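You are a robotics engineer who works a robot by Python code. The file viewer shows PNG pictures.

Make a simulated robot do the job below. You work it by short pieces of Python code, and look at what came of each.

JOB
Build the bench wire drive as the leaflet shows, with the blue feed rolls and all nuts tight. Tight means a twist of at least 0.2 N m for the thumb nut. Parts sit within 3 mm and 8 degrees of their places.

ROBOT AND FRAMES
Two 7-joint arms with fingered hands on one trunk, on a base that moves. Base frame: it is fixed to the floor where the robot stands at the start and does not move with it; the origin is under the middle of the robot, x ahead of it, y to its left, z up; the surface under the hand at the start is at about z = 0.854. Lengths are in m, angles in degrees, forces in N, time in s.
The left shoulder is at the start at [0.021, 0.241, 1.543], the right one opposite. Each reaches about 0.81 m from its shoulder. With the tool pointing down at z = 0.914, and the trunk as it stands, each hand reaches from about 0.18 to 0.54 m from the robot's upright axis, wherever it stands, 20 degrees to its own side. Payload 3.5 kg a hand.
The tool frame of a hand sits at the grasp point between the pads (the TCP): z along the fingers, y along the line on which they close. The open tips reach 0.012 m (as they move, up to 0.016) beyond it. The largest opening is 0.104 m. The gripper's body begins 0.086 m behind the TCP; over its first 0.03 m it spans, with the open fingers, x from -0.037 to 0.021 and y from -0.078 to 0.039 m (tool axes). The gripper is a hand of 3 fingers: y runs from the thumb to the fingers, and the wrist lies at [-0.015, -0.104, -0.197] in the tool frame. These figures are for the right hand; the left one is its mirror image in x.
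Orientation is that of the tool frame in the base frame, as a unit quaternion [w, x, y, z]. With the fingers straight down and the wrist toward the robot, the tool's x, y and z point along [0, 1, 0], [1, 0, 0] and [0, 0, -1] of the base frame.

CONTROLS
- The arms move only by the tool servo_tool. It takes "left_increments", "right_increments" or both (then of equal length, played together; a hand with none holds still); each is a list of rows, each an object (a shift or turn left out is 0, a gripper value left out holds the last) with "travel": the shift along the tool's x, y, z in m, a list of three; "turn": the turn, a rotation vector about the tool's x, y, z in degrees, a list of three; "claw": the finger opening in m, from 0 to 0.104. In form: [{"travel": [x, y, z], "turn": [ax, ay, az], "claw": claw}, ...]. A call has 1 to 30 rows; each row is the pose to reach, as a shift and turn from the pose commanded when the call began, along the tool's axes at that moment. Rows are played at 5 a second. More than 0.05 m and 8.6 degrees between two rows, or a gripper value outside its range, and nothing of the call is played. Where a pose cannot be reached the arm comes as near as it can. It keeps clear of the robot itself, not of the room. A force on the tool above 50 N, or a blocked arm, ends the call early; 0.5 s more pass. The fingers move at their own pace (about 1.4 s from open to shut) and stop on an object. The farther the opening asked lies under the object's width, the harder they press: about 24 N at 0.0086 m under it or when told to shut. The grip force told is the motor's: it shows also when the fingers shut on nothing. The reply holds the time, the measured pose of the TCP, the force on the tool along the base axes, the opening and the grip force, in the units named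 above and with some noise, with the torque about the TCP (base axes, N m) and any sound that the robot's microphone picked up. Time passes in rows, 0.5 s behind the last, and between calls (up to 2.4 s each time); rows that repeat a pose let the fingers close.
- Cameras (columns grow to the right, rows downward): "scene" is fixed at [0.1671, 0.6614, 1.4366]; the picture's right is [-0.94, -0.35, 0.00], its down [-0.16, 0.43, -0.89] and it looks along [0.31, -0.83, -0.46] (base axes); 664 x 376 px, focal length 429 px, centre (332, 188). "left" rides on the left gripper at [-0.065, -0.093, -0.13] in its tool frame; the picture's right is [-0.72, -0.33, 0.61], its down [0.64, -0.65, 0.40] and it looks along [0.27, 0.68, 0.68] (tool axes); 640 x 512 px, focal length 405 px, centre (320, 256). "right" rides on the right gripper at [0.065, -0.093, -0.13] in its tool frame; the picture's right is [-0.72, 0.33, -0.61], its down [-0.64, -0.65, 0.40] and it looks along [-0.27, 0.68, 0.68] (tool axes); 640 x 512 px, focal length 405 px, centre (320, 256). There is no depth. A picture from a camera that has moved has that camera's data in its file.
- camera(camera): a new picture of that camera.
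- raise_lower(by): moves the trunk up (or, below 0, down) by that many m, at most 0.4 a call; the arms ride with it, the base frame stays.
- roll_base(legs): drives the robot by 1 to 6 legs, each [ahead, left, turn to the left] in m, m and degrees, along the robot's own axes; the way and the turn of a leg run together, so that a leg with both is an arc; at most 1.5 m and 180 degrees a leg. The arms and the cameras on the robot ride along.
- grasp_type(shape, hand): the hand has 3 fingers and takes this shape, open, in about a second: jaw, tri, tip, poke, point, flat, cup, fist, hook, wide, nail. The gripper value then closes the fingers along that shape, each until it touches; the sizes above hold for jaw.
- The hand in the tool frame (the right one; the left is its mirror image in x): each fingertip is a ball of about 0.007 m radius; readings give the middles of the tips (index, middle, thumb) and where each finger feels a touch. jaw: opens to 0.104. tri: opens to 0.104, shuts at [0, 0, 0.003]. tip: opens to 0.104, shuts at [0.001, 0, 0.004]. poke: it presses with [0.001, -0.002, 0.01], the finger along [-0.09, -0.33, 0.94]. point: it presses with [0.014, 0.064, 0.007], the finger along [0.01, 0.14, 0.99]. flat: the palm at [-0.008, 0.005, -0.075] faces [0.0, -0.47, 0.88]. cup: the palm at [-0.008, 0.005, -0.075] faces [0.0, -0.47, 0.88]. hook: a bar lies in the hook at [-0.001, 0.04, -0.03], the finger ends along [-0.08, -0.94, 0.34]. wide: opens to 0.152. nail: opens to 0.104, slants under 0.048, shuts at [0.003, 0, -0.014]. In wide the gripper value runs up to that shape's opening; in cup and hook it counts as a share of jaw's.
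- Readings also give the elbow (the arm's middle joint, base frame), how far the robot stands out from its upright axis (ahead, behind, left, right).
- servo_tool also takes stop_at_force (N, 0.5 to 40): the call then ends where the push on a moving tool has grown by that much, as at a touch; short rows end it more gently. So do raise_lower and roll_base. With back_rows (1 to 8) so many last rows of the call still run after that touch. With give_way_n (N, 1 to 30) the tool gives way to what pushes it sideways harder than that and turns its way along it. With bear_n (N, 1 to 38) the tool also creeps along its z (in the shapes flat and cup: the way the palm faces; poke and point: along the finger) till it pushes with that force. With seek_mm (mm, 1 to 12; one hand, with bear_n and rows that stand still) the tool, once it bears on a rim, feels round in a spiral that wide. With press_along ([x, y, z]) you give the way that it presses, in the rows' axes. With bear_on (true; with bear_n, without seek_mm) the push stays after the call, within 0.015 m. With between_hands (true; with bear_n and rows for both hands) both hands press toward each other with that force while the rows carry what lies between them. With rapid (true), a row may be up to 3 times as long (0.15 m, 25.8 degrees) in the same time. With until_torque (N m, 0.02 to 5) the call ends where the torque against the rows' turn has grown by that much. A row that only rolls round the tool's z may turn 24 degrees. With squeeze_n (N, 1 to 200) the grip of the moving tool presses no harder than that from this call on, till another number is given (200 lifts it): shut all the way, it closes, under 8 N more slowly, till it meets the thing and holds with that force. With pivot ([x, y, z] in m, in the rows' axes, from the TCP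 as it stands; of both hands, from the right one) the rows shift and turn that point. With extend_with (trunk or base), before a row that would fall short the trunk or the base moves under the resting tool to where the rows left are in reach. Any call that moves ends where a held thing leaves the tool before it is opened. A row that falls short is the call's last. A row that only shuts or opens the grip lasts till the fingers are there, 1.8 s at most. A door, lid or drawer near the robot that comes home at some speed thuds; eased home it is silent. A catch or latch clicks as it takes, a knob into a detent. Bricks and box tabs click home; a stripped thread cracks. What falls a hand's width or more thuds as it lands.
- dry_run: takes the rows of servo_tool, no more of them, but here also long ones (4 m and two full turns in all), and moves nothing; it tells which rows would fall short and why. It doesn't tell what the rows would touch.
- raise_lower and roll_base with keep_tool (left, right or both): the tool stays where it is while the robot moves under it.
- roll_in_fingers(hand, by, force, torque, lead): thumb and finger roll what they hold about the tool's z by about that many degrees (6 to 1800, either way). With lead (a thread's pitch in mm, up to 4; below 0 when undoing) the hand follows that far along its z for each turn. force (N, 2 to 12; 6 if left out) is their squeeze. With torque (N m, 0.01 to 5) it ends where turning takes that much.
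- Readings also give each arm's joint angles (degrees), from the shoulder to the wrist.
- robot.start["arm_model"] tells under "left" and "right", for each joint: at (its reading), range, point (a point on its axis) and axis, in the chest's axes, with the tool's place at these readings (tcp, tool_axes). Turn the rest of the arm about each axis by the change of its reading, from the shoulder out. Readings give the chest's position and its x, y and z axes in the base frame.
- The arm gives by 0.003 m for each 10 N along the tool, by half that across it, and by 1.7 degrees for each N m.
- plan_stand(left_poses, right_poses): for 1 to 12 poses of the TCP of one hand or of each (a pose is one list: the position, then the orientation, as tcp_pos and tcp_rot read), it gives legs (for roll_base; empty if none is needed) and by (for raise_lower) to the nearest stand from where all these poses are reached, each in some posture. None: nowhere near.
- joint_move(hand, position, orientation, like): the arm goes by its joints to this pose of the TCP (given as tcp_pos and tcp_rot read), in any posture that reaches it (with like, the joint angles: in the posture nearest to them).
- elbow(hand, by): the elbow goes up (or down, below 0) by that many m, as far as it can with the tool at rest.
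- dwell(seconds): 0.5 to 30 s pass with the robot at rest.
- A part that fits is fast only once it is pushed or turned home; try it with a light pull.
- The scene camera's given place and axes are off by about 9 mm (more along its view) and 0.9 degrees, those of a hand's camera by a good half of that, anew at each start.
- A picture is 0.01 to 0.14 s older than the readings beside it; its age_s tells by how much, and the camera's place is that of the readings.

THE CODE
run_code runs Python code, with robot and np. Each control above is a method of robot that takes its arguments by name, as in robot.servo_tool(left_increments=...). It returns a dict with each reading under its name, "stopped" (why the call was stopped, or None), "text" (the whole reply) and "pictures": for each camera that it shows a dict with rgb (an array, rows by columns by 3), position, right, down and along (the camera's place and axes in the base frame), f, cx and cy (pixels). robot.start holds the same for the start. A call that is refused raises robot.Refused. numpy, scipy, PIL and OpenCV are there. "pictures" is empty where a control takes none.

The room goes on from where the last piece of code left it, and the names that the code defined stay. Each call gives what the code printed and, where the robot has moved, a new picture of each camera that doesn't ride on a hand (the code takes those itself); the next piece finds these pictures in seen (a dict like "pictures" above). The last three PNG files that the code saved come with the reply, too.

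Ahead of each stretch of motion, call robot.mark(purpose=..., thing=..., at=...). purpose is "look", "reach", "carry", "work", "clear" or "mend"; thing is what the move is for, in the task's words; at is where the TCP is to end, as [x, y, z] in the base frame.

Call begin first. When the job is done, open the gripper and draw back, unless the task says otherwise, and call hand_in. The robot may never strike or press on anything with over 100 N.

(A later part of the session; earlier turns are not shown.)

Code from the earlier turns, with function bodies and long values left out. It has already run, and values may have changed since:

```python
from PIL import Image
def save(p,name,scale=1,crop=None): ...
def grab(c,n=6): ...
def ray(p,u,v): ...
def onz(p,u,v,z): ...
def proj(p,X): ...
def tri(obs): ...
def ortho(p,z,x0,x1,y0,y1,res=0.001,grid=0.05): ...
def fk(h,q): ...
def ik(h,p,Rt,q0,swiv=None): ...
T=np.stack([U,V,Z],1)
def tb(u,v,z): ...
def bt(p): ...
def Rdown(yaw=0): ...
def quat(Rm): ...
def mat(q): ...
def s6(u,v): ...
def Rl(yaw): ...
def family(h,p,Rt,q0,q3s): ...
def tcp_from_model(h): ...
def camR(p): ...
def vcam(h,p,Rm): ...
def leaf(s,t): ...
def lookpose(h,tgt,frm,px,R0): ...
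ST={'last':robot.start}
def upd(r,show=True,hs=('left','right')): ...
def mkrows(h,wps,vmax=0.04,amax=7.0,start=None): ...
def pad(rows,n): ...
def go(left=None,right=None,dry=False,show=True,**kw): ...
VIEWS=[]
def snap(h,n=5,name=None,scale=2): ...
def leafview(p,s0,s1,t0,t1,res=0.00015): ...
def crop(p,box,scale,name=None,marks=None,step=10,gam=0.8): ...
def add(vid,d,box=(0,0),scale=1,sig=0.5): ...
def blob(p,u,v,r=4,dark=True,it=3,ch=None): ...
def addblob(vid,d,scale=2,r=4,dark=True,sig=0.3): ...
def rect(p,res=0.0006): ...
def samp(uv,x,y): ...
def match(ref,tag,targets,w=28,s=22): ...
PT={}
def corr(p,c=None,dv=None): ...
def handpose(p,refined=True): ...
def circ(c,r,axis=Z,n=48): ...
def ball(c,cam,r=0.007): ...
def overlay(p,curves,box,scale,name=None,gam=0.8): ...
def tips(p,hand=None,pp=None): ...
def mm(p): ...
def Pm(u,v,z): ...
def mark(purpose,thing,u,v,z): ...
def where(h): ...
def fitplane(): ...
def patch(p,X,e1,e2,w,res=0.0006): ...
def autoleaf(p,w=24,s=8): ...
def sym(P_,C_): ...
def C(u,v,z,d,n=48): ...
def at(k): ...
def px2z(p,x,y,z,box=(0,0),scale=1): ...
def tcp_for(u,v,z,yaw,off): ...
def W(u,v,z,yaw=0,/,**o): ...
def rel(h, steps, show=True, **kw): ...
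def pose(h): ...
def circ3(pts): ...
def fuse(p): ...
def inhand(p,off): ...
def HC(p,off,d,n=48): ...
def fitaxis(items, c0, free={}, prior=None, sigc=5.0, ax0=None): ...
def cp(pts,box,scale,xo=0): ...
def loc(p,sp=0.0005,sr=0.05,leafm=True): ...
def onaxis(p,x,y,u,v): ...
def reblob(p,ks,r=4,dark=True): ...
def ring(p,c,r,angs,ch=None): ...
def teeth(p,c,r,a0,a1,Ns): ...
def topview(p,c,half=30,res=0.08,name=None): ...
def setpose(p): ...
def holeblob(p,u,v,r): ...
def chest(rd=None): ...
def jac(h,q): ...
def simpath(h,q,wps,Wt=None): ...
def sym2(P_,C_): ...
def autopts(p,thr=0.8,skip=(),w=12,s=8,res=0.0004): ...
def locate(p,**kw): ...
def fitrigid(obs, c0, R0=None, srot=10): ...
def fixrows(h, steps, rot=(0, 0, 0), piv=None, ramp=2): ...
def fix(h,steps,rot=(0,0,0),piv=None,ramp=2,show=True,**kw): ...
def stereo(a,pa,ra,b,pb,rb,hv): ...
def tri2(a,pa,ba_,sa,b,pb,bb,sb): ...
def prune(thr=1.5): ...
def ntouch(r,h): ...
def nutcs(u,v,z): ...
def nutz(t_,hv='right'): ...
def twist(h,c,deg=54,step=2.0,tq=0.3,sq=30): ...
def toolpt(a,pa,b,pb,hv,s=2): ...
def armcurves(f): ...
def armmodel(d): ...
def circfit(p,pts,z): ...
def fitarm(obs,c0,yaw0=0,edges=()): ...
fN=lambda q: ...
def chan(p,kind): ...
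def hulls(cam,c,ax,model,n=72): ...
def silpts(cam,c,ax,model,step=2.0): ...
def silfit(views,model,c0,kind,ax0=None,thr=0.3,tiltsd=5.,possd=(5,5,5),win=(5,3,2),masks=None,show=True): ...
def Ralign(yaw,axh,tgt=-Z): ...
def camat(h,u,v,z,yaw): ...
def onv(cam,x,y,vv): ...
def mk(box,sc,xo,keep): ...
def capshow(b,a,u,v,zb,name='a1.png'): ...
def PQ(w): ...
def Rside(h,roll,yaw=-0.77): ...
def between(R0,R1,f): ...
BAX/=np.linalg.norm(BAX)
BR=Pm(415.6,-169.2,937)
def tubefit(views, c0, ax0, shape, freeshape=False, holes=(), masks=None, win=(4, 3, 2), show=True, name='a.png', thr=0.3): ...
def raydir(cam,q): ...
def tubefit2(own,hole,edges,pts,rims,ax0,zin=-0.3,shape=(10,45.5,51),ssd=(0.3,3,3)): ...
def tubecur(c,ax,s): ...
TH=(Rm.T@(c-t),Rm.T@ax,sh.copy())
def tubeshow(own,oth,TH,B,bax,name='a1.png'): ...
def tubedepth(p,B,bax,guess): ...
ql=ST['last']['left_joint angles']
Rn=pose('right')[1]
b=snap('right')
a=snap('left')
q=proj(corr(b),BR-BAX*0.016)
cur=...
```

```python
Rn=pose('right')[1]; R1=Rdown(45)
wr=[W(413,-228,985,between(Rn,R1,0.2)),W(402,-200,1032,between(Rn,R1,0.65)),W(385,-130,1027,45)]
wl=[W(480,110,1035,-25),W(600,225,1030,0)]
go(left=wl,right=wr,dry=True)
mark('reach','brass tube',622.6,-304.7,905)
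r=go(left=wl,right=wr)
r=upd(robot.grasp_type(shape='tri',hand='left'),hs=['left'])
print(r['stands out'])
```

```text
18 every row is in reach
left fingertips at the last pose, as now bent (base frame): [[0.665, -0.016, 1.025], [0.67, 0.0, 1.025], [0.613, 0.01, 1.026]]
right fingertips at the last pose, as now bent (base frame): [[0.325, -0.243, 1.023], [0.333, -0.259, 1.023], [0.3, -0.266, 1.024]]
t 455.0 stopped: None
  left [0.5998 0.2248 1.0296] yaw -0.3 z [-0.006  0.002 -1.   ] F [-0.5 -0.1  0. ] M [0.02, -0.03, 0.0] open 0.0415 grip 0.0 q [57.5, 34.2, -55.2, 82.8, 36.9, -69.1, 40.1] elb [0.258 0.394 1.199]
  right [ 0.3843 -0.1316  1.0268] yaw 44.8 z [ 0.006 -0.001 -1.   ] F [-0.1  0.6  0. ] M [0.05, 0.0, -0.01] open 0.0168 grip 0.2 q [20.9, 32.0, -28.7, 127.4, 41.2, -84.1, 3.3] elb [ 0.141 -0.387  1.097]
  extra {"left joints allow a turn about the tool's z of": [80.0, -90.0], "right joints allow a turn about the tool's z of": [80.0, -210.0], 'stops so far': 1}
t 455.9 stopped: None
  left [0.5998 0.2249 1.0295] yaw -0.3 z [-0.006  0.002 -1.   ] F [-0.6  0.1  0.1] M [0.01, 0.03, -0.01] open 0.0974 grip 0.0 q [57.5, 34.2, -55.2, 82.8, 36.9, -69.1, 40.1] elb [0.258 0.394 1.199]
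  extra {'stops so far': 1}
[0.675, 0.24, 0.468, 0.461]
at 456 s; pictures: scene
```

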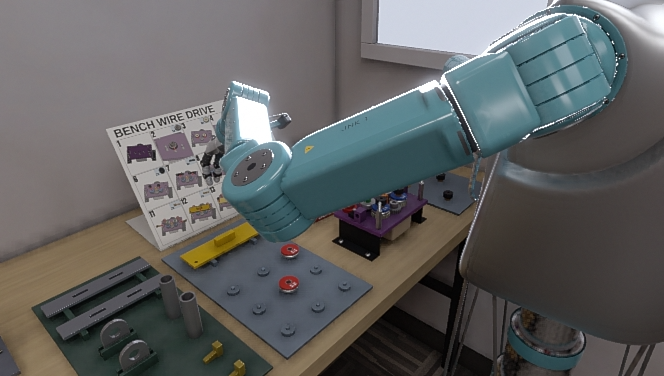

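```python
gA=snap('left'); gB=snap('right')
locate(gA,skip=('bL1','bL2','bL3','bL4','studL','bR2','bR3','bR4')); locate(gB,skip=('bL1','bL2','bL3','bL4','bR2','bR3','bR4'))
save(gA,'a1.png',1.5); save(gB,'a2.png',1.5)
r=upd(robot.roll_base(legs=[[0,0,-45]]))
print(r['stands out'],r['robot x, y, heading'])
```

```text
view 202 left
view 203 right
leaf matches 202 33
loc 202 33 [ 0.2  -0.15 -0.51] [ 0.025  0.016 -0.053] rms 0.23 []
leaf matches 203 44
loc 203 55 [ 0.25 -0.16 -0.04] [-0.059 -0.002  0.009] rms 0.29 [('gholeL', [-0.1, -0.1]), ('gholeR', [0.1, -0.0]), ('pivL', [0.2, -0.2]), ('redA', [0.0, 0.2]), ('redB', [-0.2, 0.0]), ('studL', [2.7, -0.6]), ('studR', [-0.9, 0.3]), ('nL', [0.0, -0.0]), ('nR', [0.0, -0.1]), ('oh1', [0.1, 0.0]), ('oh2', [0.0, -0.1])]
t 463.3 stopped: None
  left [ 0.5826 -0.2676  1.0289] yaw -45.4 z [ 0.  0. -1.] F [ 1.4 -0.3  0.1] M [-0.01, 0.0, 0.02] open 0.0967 grip 0.2 q [57.3, 34.2, -55.1, 83.0, 36.6, -68.8, 40.4] elb [0.46  0.091 1.203]
  right [ 0.1794 -0.3667  1.026 ] yaw -0.4 z [ 0.    -0.003 -1.   ] F [-0.5  0.   0.8] M [0.02, 0.04, 0.0] open 0.0168 grip 0.1 q [21.0, 32.0, -28.7, 127.3, 41.4, -84.1, 3.3] elb [-0.175 -0.378  1.1  ]
  extra {'stops so far': 1}
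[0.676, 0.24, 0.469, 0.461] [0.0027, -0.0003, -65.9]
at 463 s; pictures: scene, a1.png, a2.png
```

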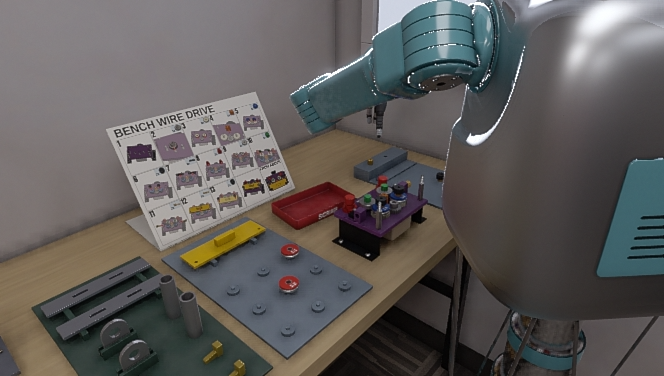

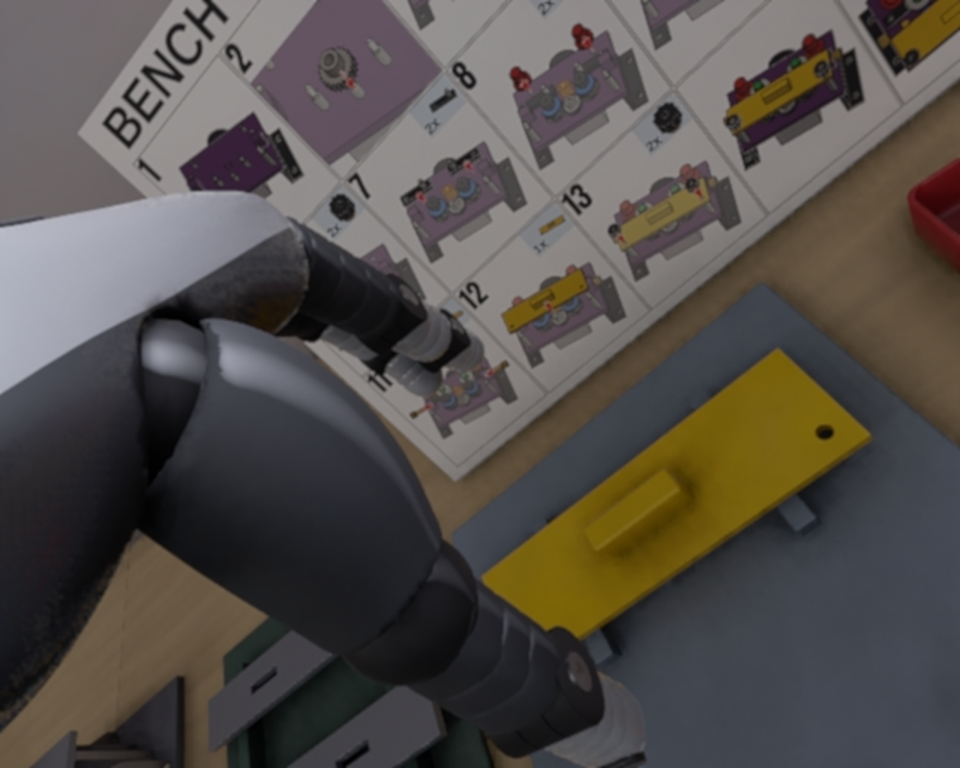

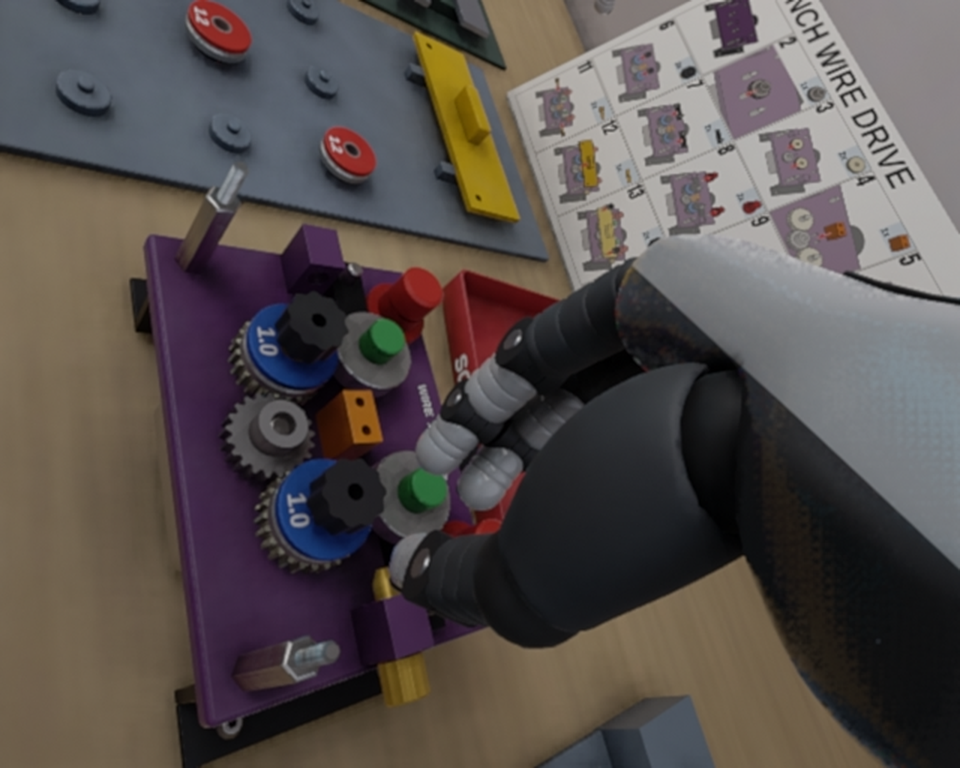

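```python
wl=[W(615,-298,965,-45,claw=0.028,v=0.02),W(622.6,-304.7,940,-45,v=0.015),W(622.6,-304.7,923,-45,v=0.01)]
go(left=wl,dry=True)
r=go(left=wl)
a=snap('left')
q=proj(corr(a),at('tubeA')/1000@T.T); print(q)
bx=(int(q[0])-80,int(q[1])-90,int(q[0])+80,int(q[1])+70)
Image.fromarray(crop(a,bx,6,gam=0.6)).save('a1.png')
```

```text
8 every row is in reach
left fingertips at the last pose, as now bent (base frame): [[0.491, -0.558, 0.92], [0.509, -0.554, 0.92], [0.451, -0.449, 0.923]]
t 467.5 stopped: None
  left [ 0.6221 -0.3058  0.9247] yaw -44.9 z [-0.003  0.001 -1.   ] F [ 0.3 -0.4  0.1] M [-0.02, -0.02, -0.05] open 0.0269 grip 0.1 q [57.9, 18.1, -56.3, 44.4, 36.2, -46.3, 27.9] elb [0.425 0.014 1.188]
  extra {"left joints allow a turn about the tool's z of": [20.0, -40.0], 'stops so far': 1}
view 204 left
[359.1158 340.4849]
at 468 s; pictures: scene, a1.png
```

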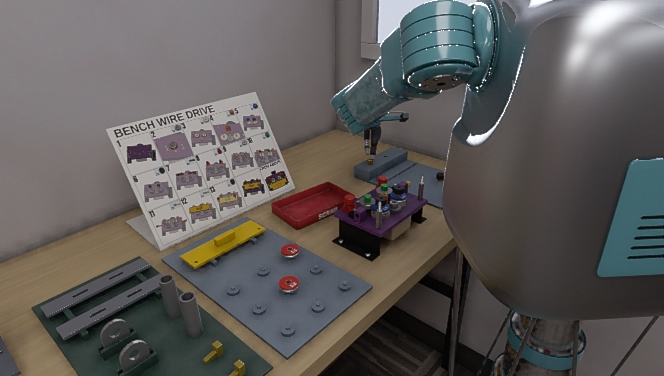

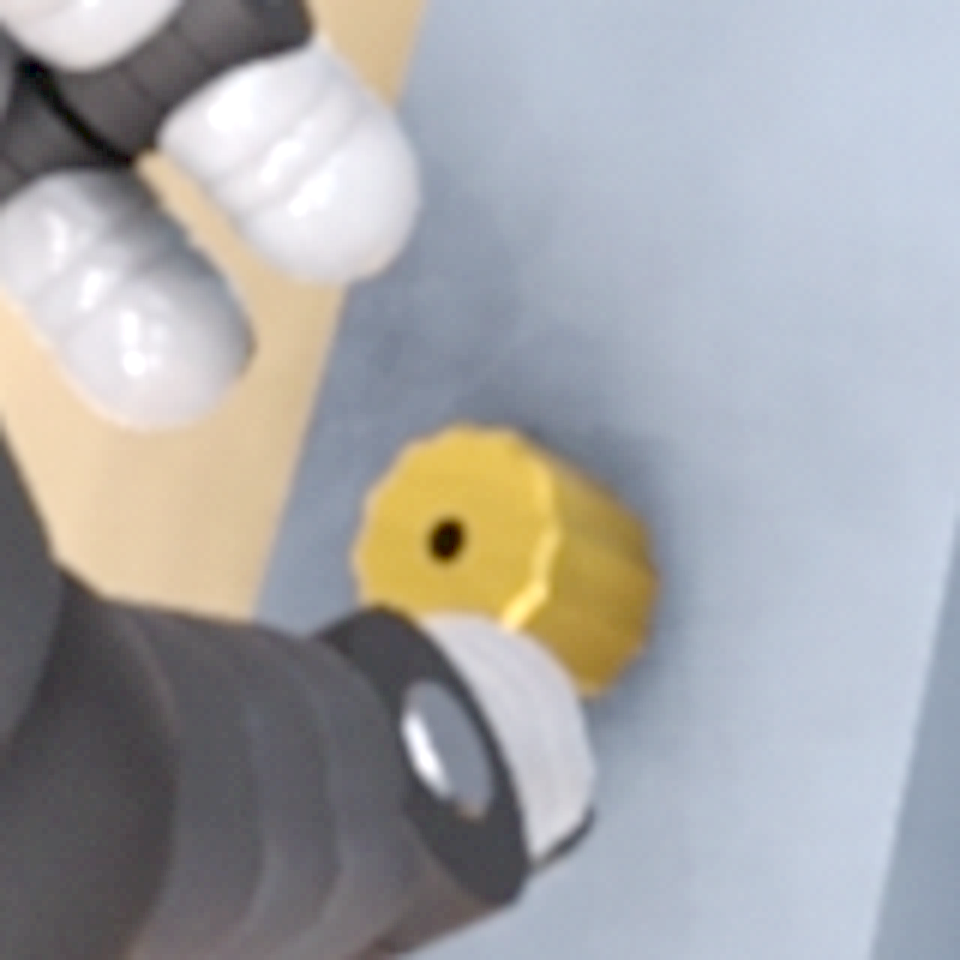

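```python
HEAD=[[(0,16.2),(0.7,17.6),(14.5,17.6)]]
hx=blob(a,353.5,340,r=5); X=onz(corr(a),*hx,0.905); print(hx,mm(X))
for zs in (0.15,5):
    c,ax=silfit([a],HEAD,tuple(mm(X)),'brass',tiltsd=0.2,possd=(5,5,zs),win=(5,3,2),masks=[lambda q:q[1]>349 and q[0]<378])
t,Rm=handpose(a); print('tcp',mm(t),'in hand',(Rm.T@(X-t)*1000).round(1)); print(ST['last']['left_fingertips'])
for k in range(3):
    p=dict(robot.camera(camera='left')['pictures']['left']); p['hand']='left'; print(mm(handpose(p,False)[0]))
```

```text
(np.float64(353.4643073236962), np.float64(340.12794918241013)) [ 625.7 -304.5  905. ]
top [ 625.24 -304.34  905.  ] end [ 625.24 -304.33  890.5 ] axis [ 0.  0. -1.] sd [0.13 0.07 0.15 0.2  0.2 ] grow [-0.07] n [53] med res 0.24
top [ 625.57 -304.4   904.51] end [ 625.58 -304.39  890.01] axis [ 0.  0. -1.] sd [1.07 0.23 1.5  0.2  0.2 ] grow [-0.] n [52] med res 0.18
tcp [ 622.9 -304.1  925.5] in hand [ 1.8  2.3 20.5]
[[-0.0089, 0.0212, 0.0034], [0.0088, 0.0212, 0.0042], [0.0003, -0.022, 0.003]]
[ 622.9 -304.1  925.5]
[ 622.9 -304.1  925.5]
[ 622.9 -304.1  925.5]
at 468 s; pictures: a.png
```

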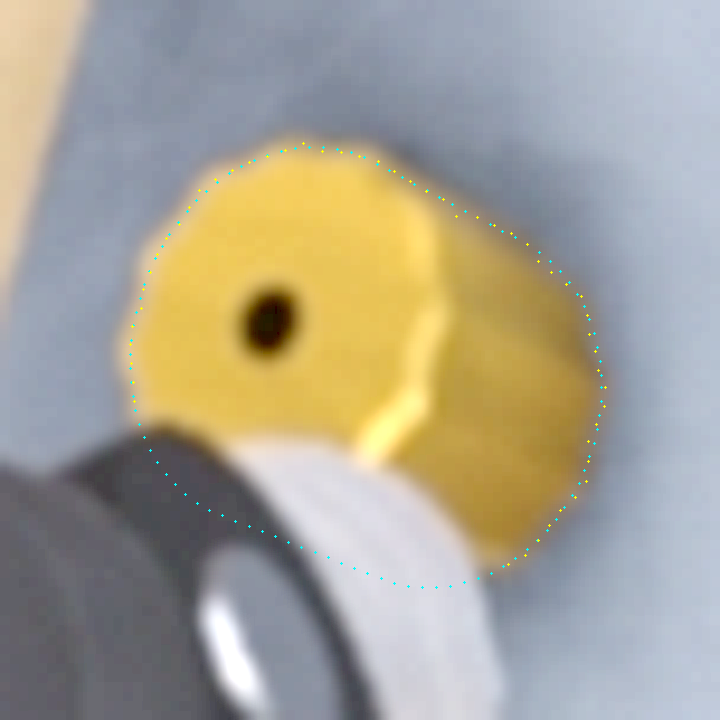

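```python
def inh(p,q,z):
    t,Rm=handpose(p); cam=corr(p); d=raydir(cam,q); k=(z/1000-(cam['position']-t)@Rm[:,2])/(d@Rm[:,2]); return (Rm.T@(cam['position']+k*d-t)*1000).round(2)
print('left',inh(a,cp([(325,190)],bx,6)[0],3.8),inh(a,cp([(163,342)],bx,6)[0],3.8))
p=VIEWS[183]; print('right',inh(p,cp([(578,200)],(200,260),6)[0],3.8),inh(p,cp([(742,345)],(200,260),6)[0],3.8))
for z in (18.5,19.3,20.5): print(inh(a,hx,z))
```

```text
left [-8.8  20.91  3.8 ] [ 8.13 20.11  3.8 ]
right [ 9.17 21.68  3.8 ] [-8.43 21.13  3.8 ]
[ 0.94  1.   18.5 ]
[ 1.28  1.51 19.3 ]
[ 1.78  2.28 20.5 ]
at 468 s; pictures: none, as the robot has not moved
```

```python
d=bt(Rm@np.array([1.5,1.8,0]))
r=rel('left',[(d[0],d[1],-7),(d[0],d[1],-14),(d[0],d[1],-19.3)],stop_at_force=4)
a=snap('left')
Image.fromarray(crop(a,(270,270,400,400),7,gam=0.6)).save('a1.png')
t,Rm=handpose(a); hx=blob(a,*proj(corr(a),t),r=9); hx=blob(a,*hx,r=6); print(hx,mm(t),[inh(a,hx,z) for z in (-1,0,1)])
c,ax=silfit([a],HEAD,tuple(mm(t)),'brass',tiltsd=0.2,possd=(5,5,3),win=(5,3,2)); print((Rm.T@(c-t)*1000).round(2))
```

```text
t 468.8 stopped: None
  left [ 0.6249 -0.3048  0.9046] yaw -44.9 z [-0.003  0.001 -1.   ] F [-0.4 -1.2 -0.2] M [0.01, 0.0, 0.03] open 0.0271 grip 0.0 q [58.0, 15.2, -56.0, 36.9, 37.3, -41.6, 24.6] elb [0.415 0.001 1.185]
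  extra {"left joints allow a turn about the tool's z of": [10.0, -30.0], 'stops so far': 1}
view 205 left
(np.float64(332.85373349122756), np.float64(326.7845560347167)) [ 625.1 -303.5  904.8] [array([-1.88, -0.89, -1.  ]), array([-1.42, -0.16,  0.  ]), array([-0.95,  0.57,  1.  ])]
top [ 623.48 -304.38  905.15] end [ 623.49 -304.37  890.65] axis [ 0.001  0.001 -1.   ] sd [1.12 0.25 1.4  0.21 0.22] grow [-0.1] n [66] med res 0.29
[-1.75 -0.54 -0.33]
at 469 s; pictures: scene, a1.png, a.png
```

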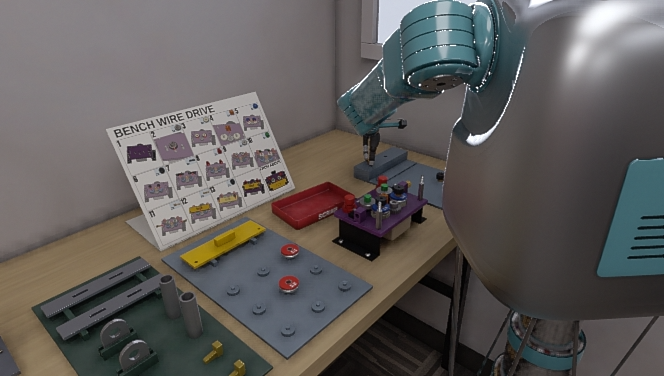

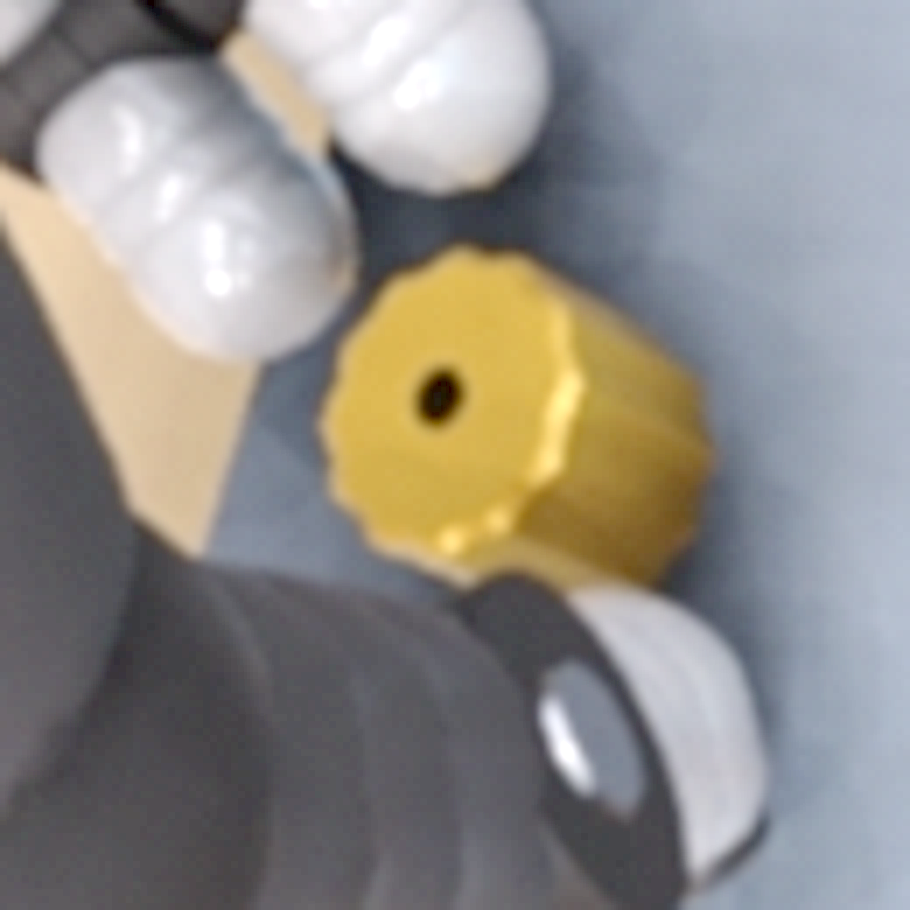

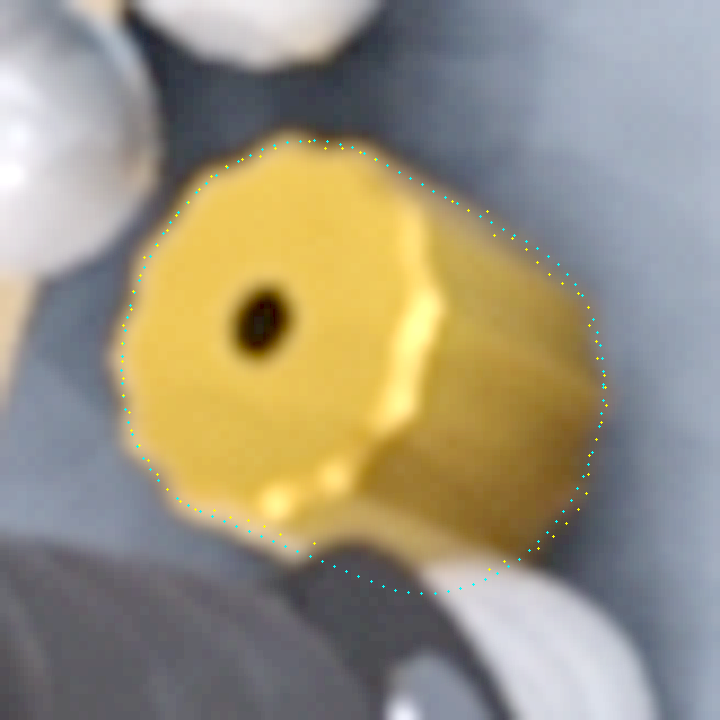

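```python
d=bt(Rm@np.array([-1.2,0.2,0]))
r=rel('left',[(d[0],d[1],0),(d[0],d[1],0,0.0),(d[0],d[1],0,0.0),(d[0],d[1],0,0.0)],squeeze_n=15)
a0=snap('left')
mark('carry','brass tube',418.4,39.5,937)
if r['left_opening']>0.005:
    r=rel('left',[(0,0,4),(0,0,12),(0,0,22),(0,0,32),(0,0,44),(0,0,60)])
a1=snap('left')
Image.fromarray(np.hstack([crop(p,(290,270,450,400),5.5,gam=0.6) for p in (a0,a1)])).save('a1.png')
```

```text
t 470.9 stopped: None
  left [ 0.6228 -0.3057  0.9035] yaw -44.9 z [-0.003  0.001 -1.   ] F [-0.9  0.1 -0.8] M [0.01, 0.01, -0.01] open 0.011 grip 12.7 q [58.0, 15.1, -56.1, 37.0, 37.1, -41.7, 24.8] elb [ 0.415 -0.     1.184]
  extra {'left_mean force': [0.01, 0.39, 0.13], 'left_touch': [[-0.0047, 0.0081, 0.0033], [0.0057, 0.0078, 0.0039], [-0.0002, -0.0076, 0.0032]], 'right_mean force': [0.23, -0.19, -0.1], "left joints allow a turn about the tool's z of": [10.0, -30.0], 'stops so far': 1}
view 206 left
t 472.6 stopped: None
  left [ 0.6238 -0.3064  0.964 ] yaw -44.8 z [-0.003  0.001 -1.   ] F [-0.4 -0.6 -0.1] M [-0.02, 0.02, 0.04] open 0.0097 grip 14.8 q [59.3, 21.2, -54.6, 52.5, 36.0, -53.4, 29.1] elb [0.434 0.026 1.195]
  extra {'left_touch': [[-0.0058, 0.0074, 0.0042], [0.0058, 0.0086, 0.004], [0.0009, -0.0071, 0.0035]], "left joints allow a turn about the tool's z of": [30.0, -50.0], 'stops so far': 1}
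view 207 left
at 473 s; pictures: scene, a1.png
```

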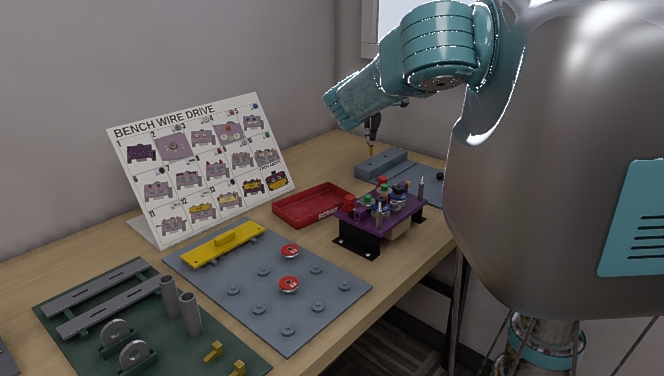

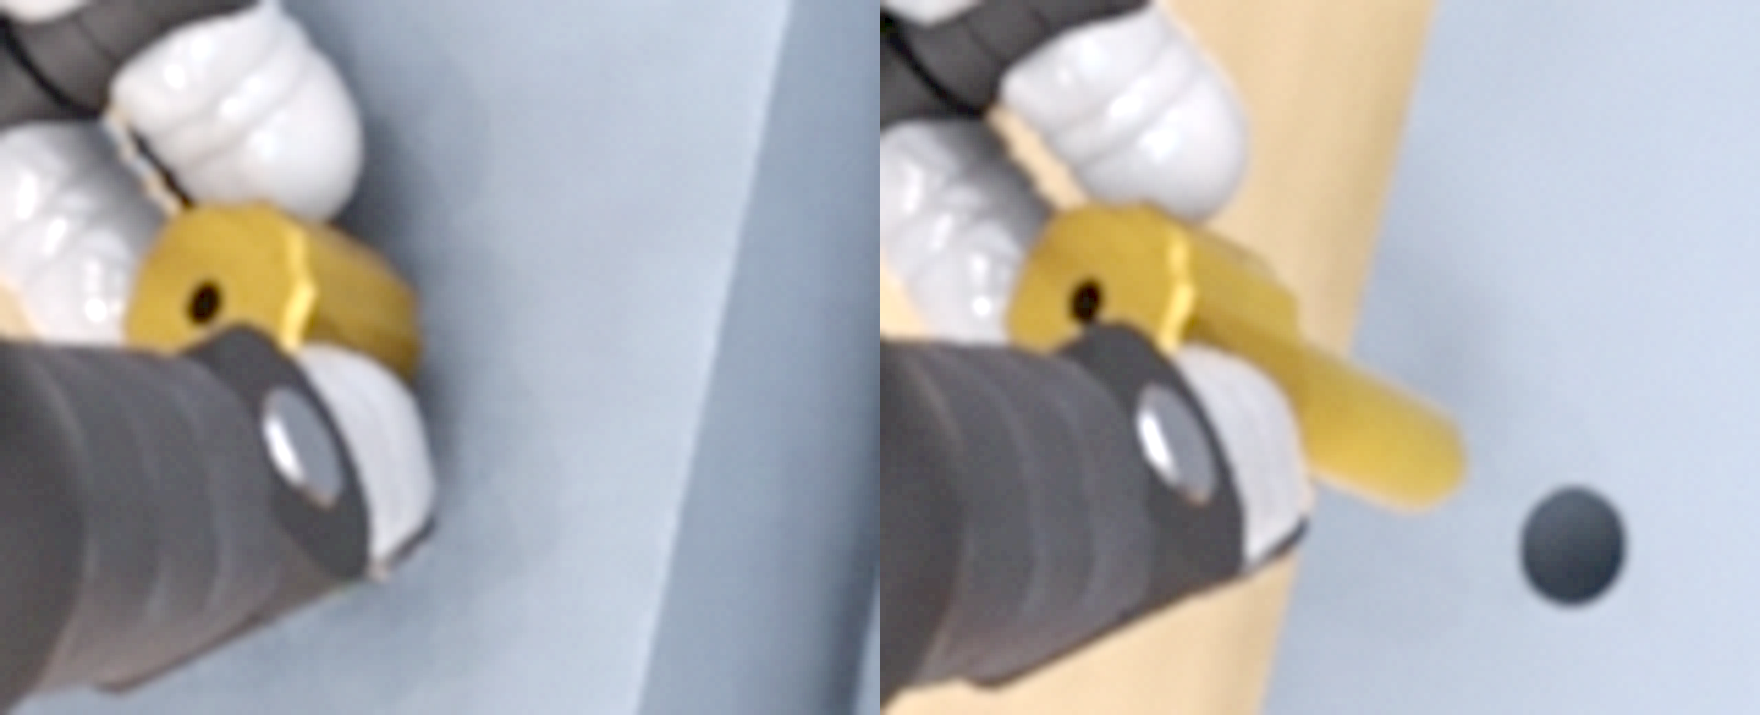

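```python
r=go(left=[W(600,-292,1000,-45),W(520,-236,1015,-45)])
r=upd(robot.roll_base(legs=[[0,0,45.3]]))
print(r['stands out'],r['robot x, y, heading'])
a=snap('left'); b=snap('right')
locate(b,skip=('bL1','bL2','bL3','bL4','bR2','bR3','bR4','studL')); locate(a,skip=('bL1','bL2','bL3','bL4','studL','bR2','bR3','bR4'))
Image.fromarray(np.hstack([crop(p,(290,270,450,400),5.5,gam=0.6) for p in (a1,a)])).save('a1.png')
```

```text
t 474.0 stopped: None
  left [ 0.5189 -0.2349  1.0133] yaw -44.8 z [ 0.005 -0.004 -1.   ] F [-0.1  0.2 -1.1] M [0.01, 0.04, 0.0] open 0.0097 grip 15.0 q [49.6, 39.3, -55.9, 101.4, 30.4, -75.1, 51.7] elb [0.457 0.13  1.183]
  extra {'left_touch': [[-0.0062, 0.0079, 0.0036], [0.0066, 0.0074, 0.0048], [0.001, -0.0076, 0.003]], "left joints allow a turn about the tool's z of": [120.0, -130.0], 'stops so far': 1}
t 476.3 stopped: None
  left [0.5317 0.2058 1.0149] yaw 0.7 z [ 0.001 -0.003 -1.   ] F [-0.   0.1  0.1] M [0.01, -0.01, -0.01] open 0.0097 grip 14.8 q [49.7, 39.3, -55.9, 101.3, 30.7, -75.0, 51.6] elb [0.222 0.413 1.184]
  right [ 0.3871 -0.1285  1.0278] yaw 45.4 z [ 0.004 -0.001 -1.   ] F [ 0.2 -0.  -0.2] M [-0.01, 0.0, 0.02] open 0.0168 grip 0.0 q [21.0, 32.0, -28.7, 127.2, 41.3, -84.1, 3.2] elb [ 0.146 -0.385  1.097]
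  extra {'left_touch': [[-0.0056, 0.0076, 0.0039], [0.0068, 0.0084, 0.0041], [-0.0001, -0.0072, 0.0026]], 'stops so far': 1}
[0.584, 0.24, 0.489, 0.461] [0.0014, -0.0017, -20.3]
view 208 left
view 209 right
leaf matches 209 41
loc 209 50 [0.11 0.29 0.46] [-0.144 -0.065  0.07 ] rms 0.16 [('gholeR', [-0.1, -0.0]), ('pivL', [-0.0, -0.4]), ('redA', [0.0, 0.0]), ('redB', [0.1, -0.1]), ('studR', [-1.1, 0.4]), ('nL', [0.1, -0.0]), ('nR', [0.1, -0.1]), ('oh1', [0.2, 0.0]), ('oh2', [-0.1, 0.0])]
leaf matches 208 29
loc 208 31 [-0.22  0.57 -0.09] [0.001 0.007 0.029] rms 0.14 [('gholeR', [0.0, -0.1]), ('redA', [-0.2, 0.2])]
at 476 s; pictures: scene, a1.png
```

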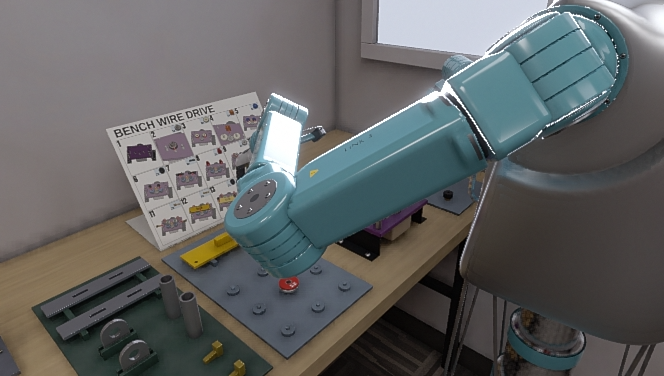

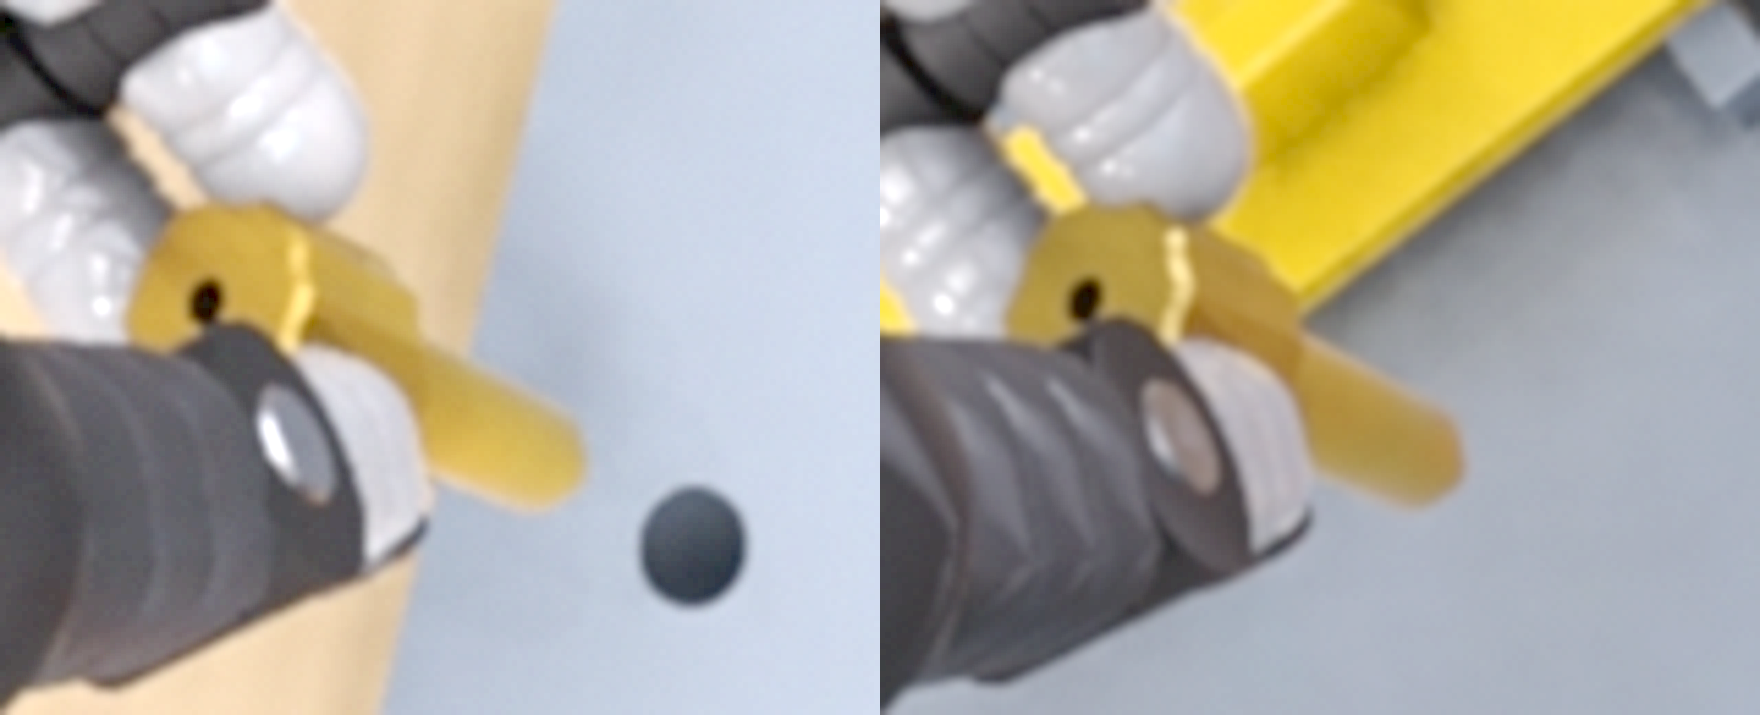

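```python
bx=(290,270,450,400); hx=blob(a1,290+207/5.5,270+302/5.5,r=6)
t,Rm=handpose(a1)
c,ax,s_=tubefit2(a1,np.array(hx),[(a1,cp([(440,350),(540,395),(450,485),(500,507)],bx,5.5))],[],[(a1,cp([(578,425),(575,495),(545,511)],bx,5.5),'sh',None)],Rm[:,2],zin=-0.8,shape=tuple(TH[2]),ssd=(0.2,0.1,0.1))
THL=(Rm.T@(c-t),Rm.T@ax,TH[2].copy())
BL=Pm(418.2,23.75,936.8); LAX=-BAX
Rs=Ralign(Rside('left',30),THL[1],LAX); pt=BL-LAX*(0.050+0.020)-Rs@THL[0]; p=mm(pt); print(p,bt(Rs[:,2]))
R0=pose('left')[1]
wl=[W(475,165,1000,between(R0,Rs,0.5)),W(432,118,968,between(R0,Rs,0.92)),W(p[0]+2,p[1]+6,p[2]+8,Rs),W(*p,Rs,v=0.01)]
for o in simpath('left',ST['last']['left_joint angles'],wl+[W(p[0],p[1]-55,p[2],Rs)]): print(o[0].tolist(),o[1].tolist())
go(left=wl,dry=True)
```

```text
top [ 625.22 -305.98  965.76] shoulder [ 624.51 -306.51  920.8 ] end [ 624.43 -306.57  915.62] axis [-0.016 -0.012 -1.   ] shape [10.11 44.97 50.15] sd [0.31 0.2  0.4  0.24 0.58 0.3  0.1  0.1 ] 
res [-0.   0.   0.1 -1.2 -0.3 -0.9 -0.3 -0.4  1.2 -0.7  0.1  0.1 -2.7  0.   0. ]
in hand [ 0.12  0.53 -0.75] [-0.019 -0.     1.   ]
[418.7  93.  937.2] [-0.0225 -0.9996 -0.0161]
[30.3, 46.9, -40.6, 102.7, 60.7, -50.9, 60.0] [155.2, 448.4, 1155.8]
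[10.3, 38.3, -31.2, 92.7, 99.1, -33.3, 37.3] [91.5, 415.8, 1099.8]
[6.2, 30.9, -27.8, 86.6, 107.0, -34.9, 26.8] [76.3, 383.9, 1076.7]
[6.0, 29.5, -28.0, 85.3, 107.0, -34.8, 25.2] [75.7, 377.4, 1073.2]
[8.6, 25.6, -34.6, 86.2, 99.6, -28.3, 31.9] [87.1, 356.3, 1065.3]
17 every row is in reach
left fingertips at the last pose, as now bent (base frame): [[0.436, -0.068, 0.939], [0.428, -0.065, 0.923], [0.414, -0.058, 0.944]]
at 476 s; pictures: scene
```

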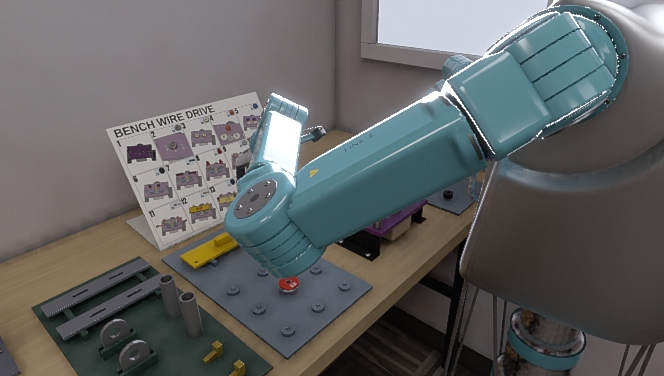

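```python
r=go(left=wl)
a=snap('left'); b=snap('right')
locate(b,skip=('bL1','bL2','bL3','bL4','bR2','bR3','bR4','studL')); locate(a,skip=('bL1','bL2','bL3','bL4','studL','bR2','bR3','bR4'))
BX=tubeshow(a,b,THL,BL,LAX)
Image.fromarray(overlay(a,[(np.array([PT[k]]),0) for k in ('bL1','bL2','bL3','bL4','pivL')]+[(circ(BL,0.0052,BAX,40),2)],(305,290,445,390),11,gam=0.55)).save('a2.png')
save(a,'a3.png',1.4)
```

```text
t 480.1 stopped: None
  left [0.4181 0.0924 0.9361] yaw -0.7 z [-0.023 -1.    -0.018] F [ 0.3 -0.7  0.4] M [-0.03, 0.01, -0.03] open 0.0091 grip 14.6 q [6.1, 29.6, -28.3, 85.5, 106.8, -34.5, 25.4] elb [0.08  0.378 1.072]
  extra {'left_touch': [[-0.0063, 0.0082, 0.0028], [0.007, 0.0081, 0.0044], [0.0001, -0.0072, 0.0028]], "left joints allow a turn about the tool's z of": [70.0, -120.0], 'stops so far': 1}
view 210 left
view 211 right
leaf matches 211 41
loc 211 50 [-0.01 -0.18  0.33] [-0.089 -0.011  0.08 ] rms 0.14 [('gholeL', [-0.1, -0.1]), ('gholeR', [0.1, -0.1]), ('pivL', [0.2, 0.1]), ('redA', [0.0, 0.1]), ('studR', [-1.1, 0.4]), ('nL', [0.0, -0.1]), ('nR', [0.0, -0.1]), ('oh1', [0.1, 0.0]), ('oh2', [-0.0, -0.1])]
leaf matches 210 3
loc 210 3 [0.88 0.57 0.1 ] [-0.041  0.04   0.027] rms 0.06 []
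pred top [418.4  92.5 936.6] end [417.6  42.3 936.5] axis [-0.015 -1.    -0.003]
[(297, 271, 447, 421), (153, 79, 241, 167)]
at 480 s; pictures: scene, a1.png, a2.png, a3.png
```

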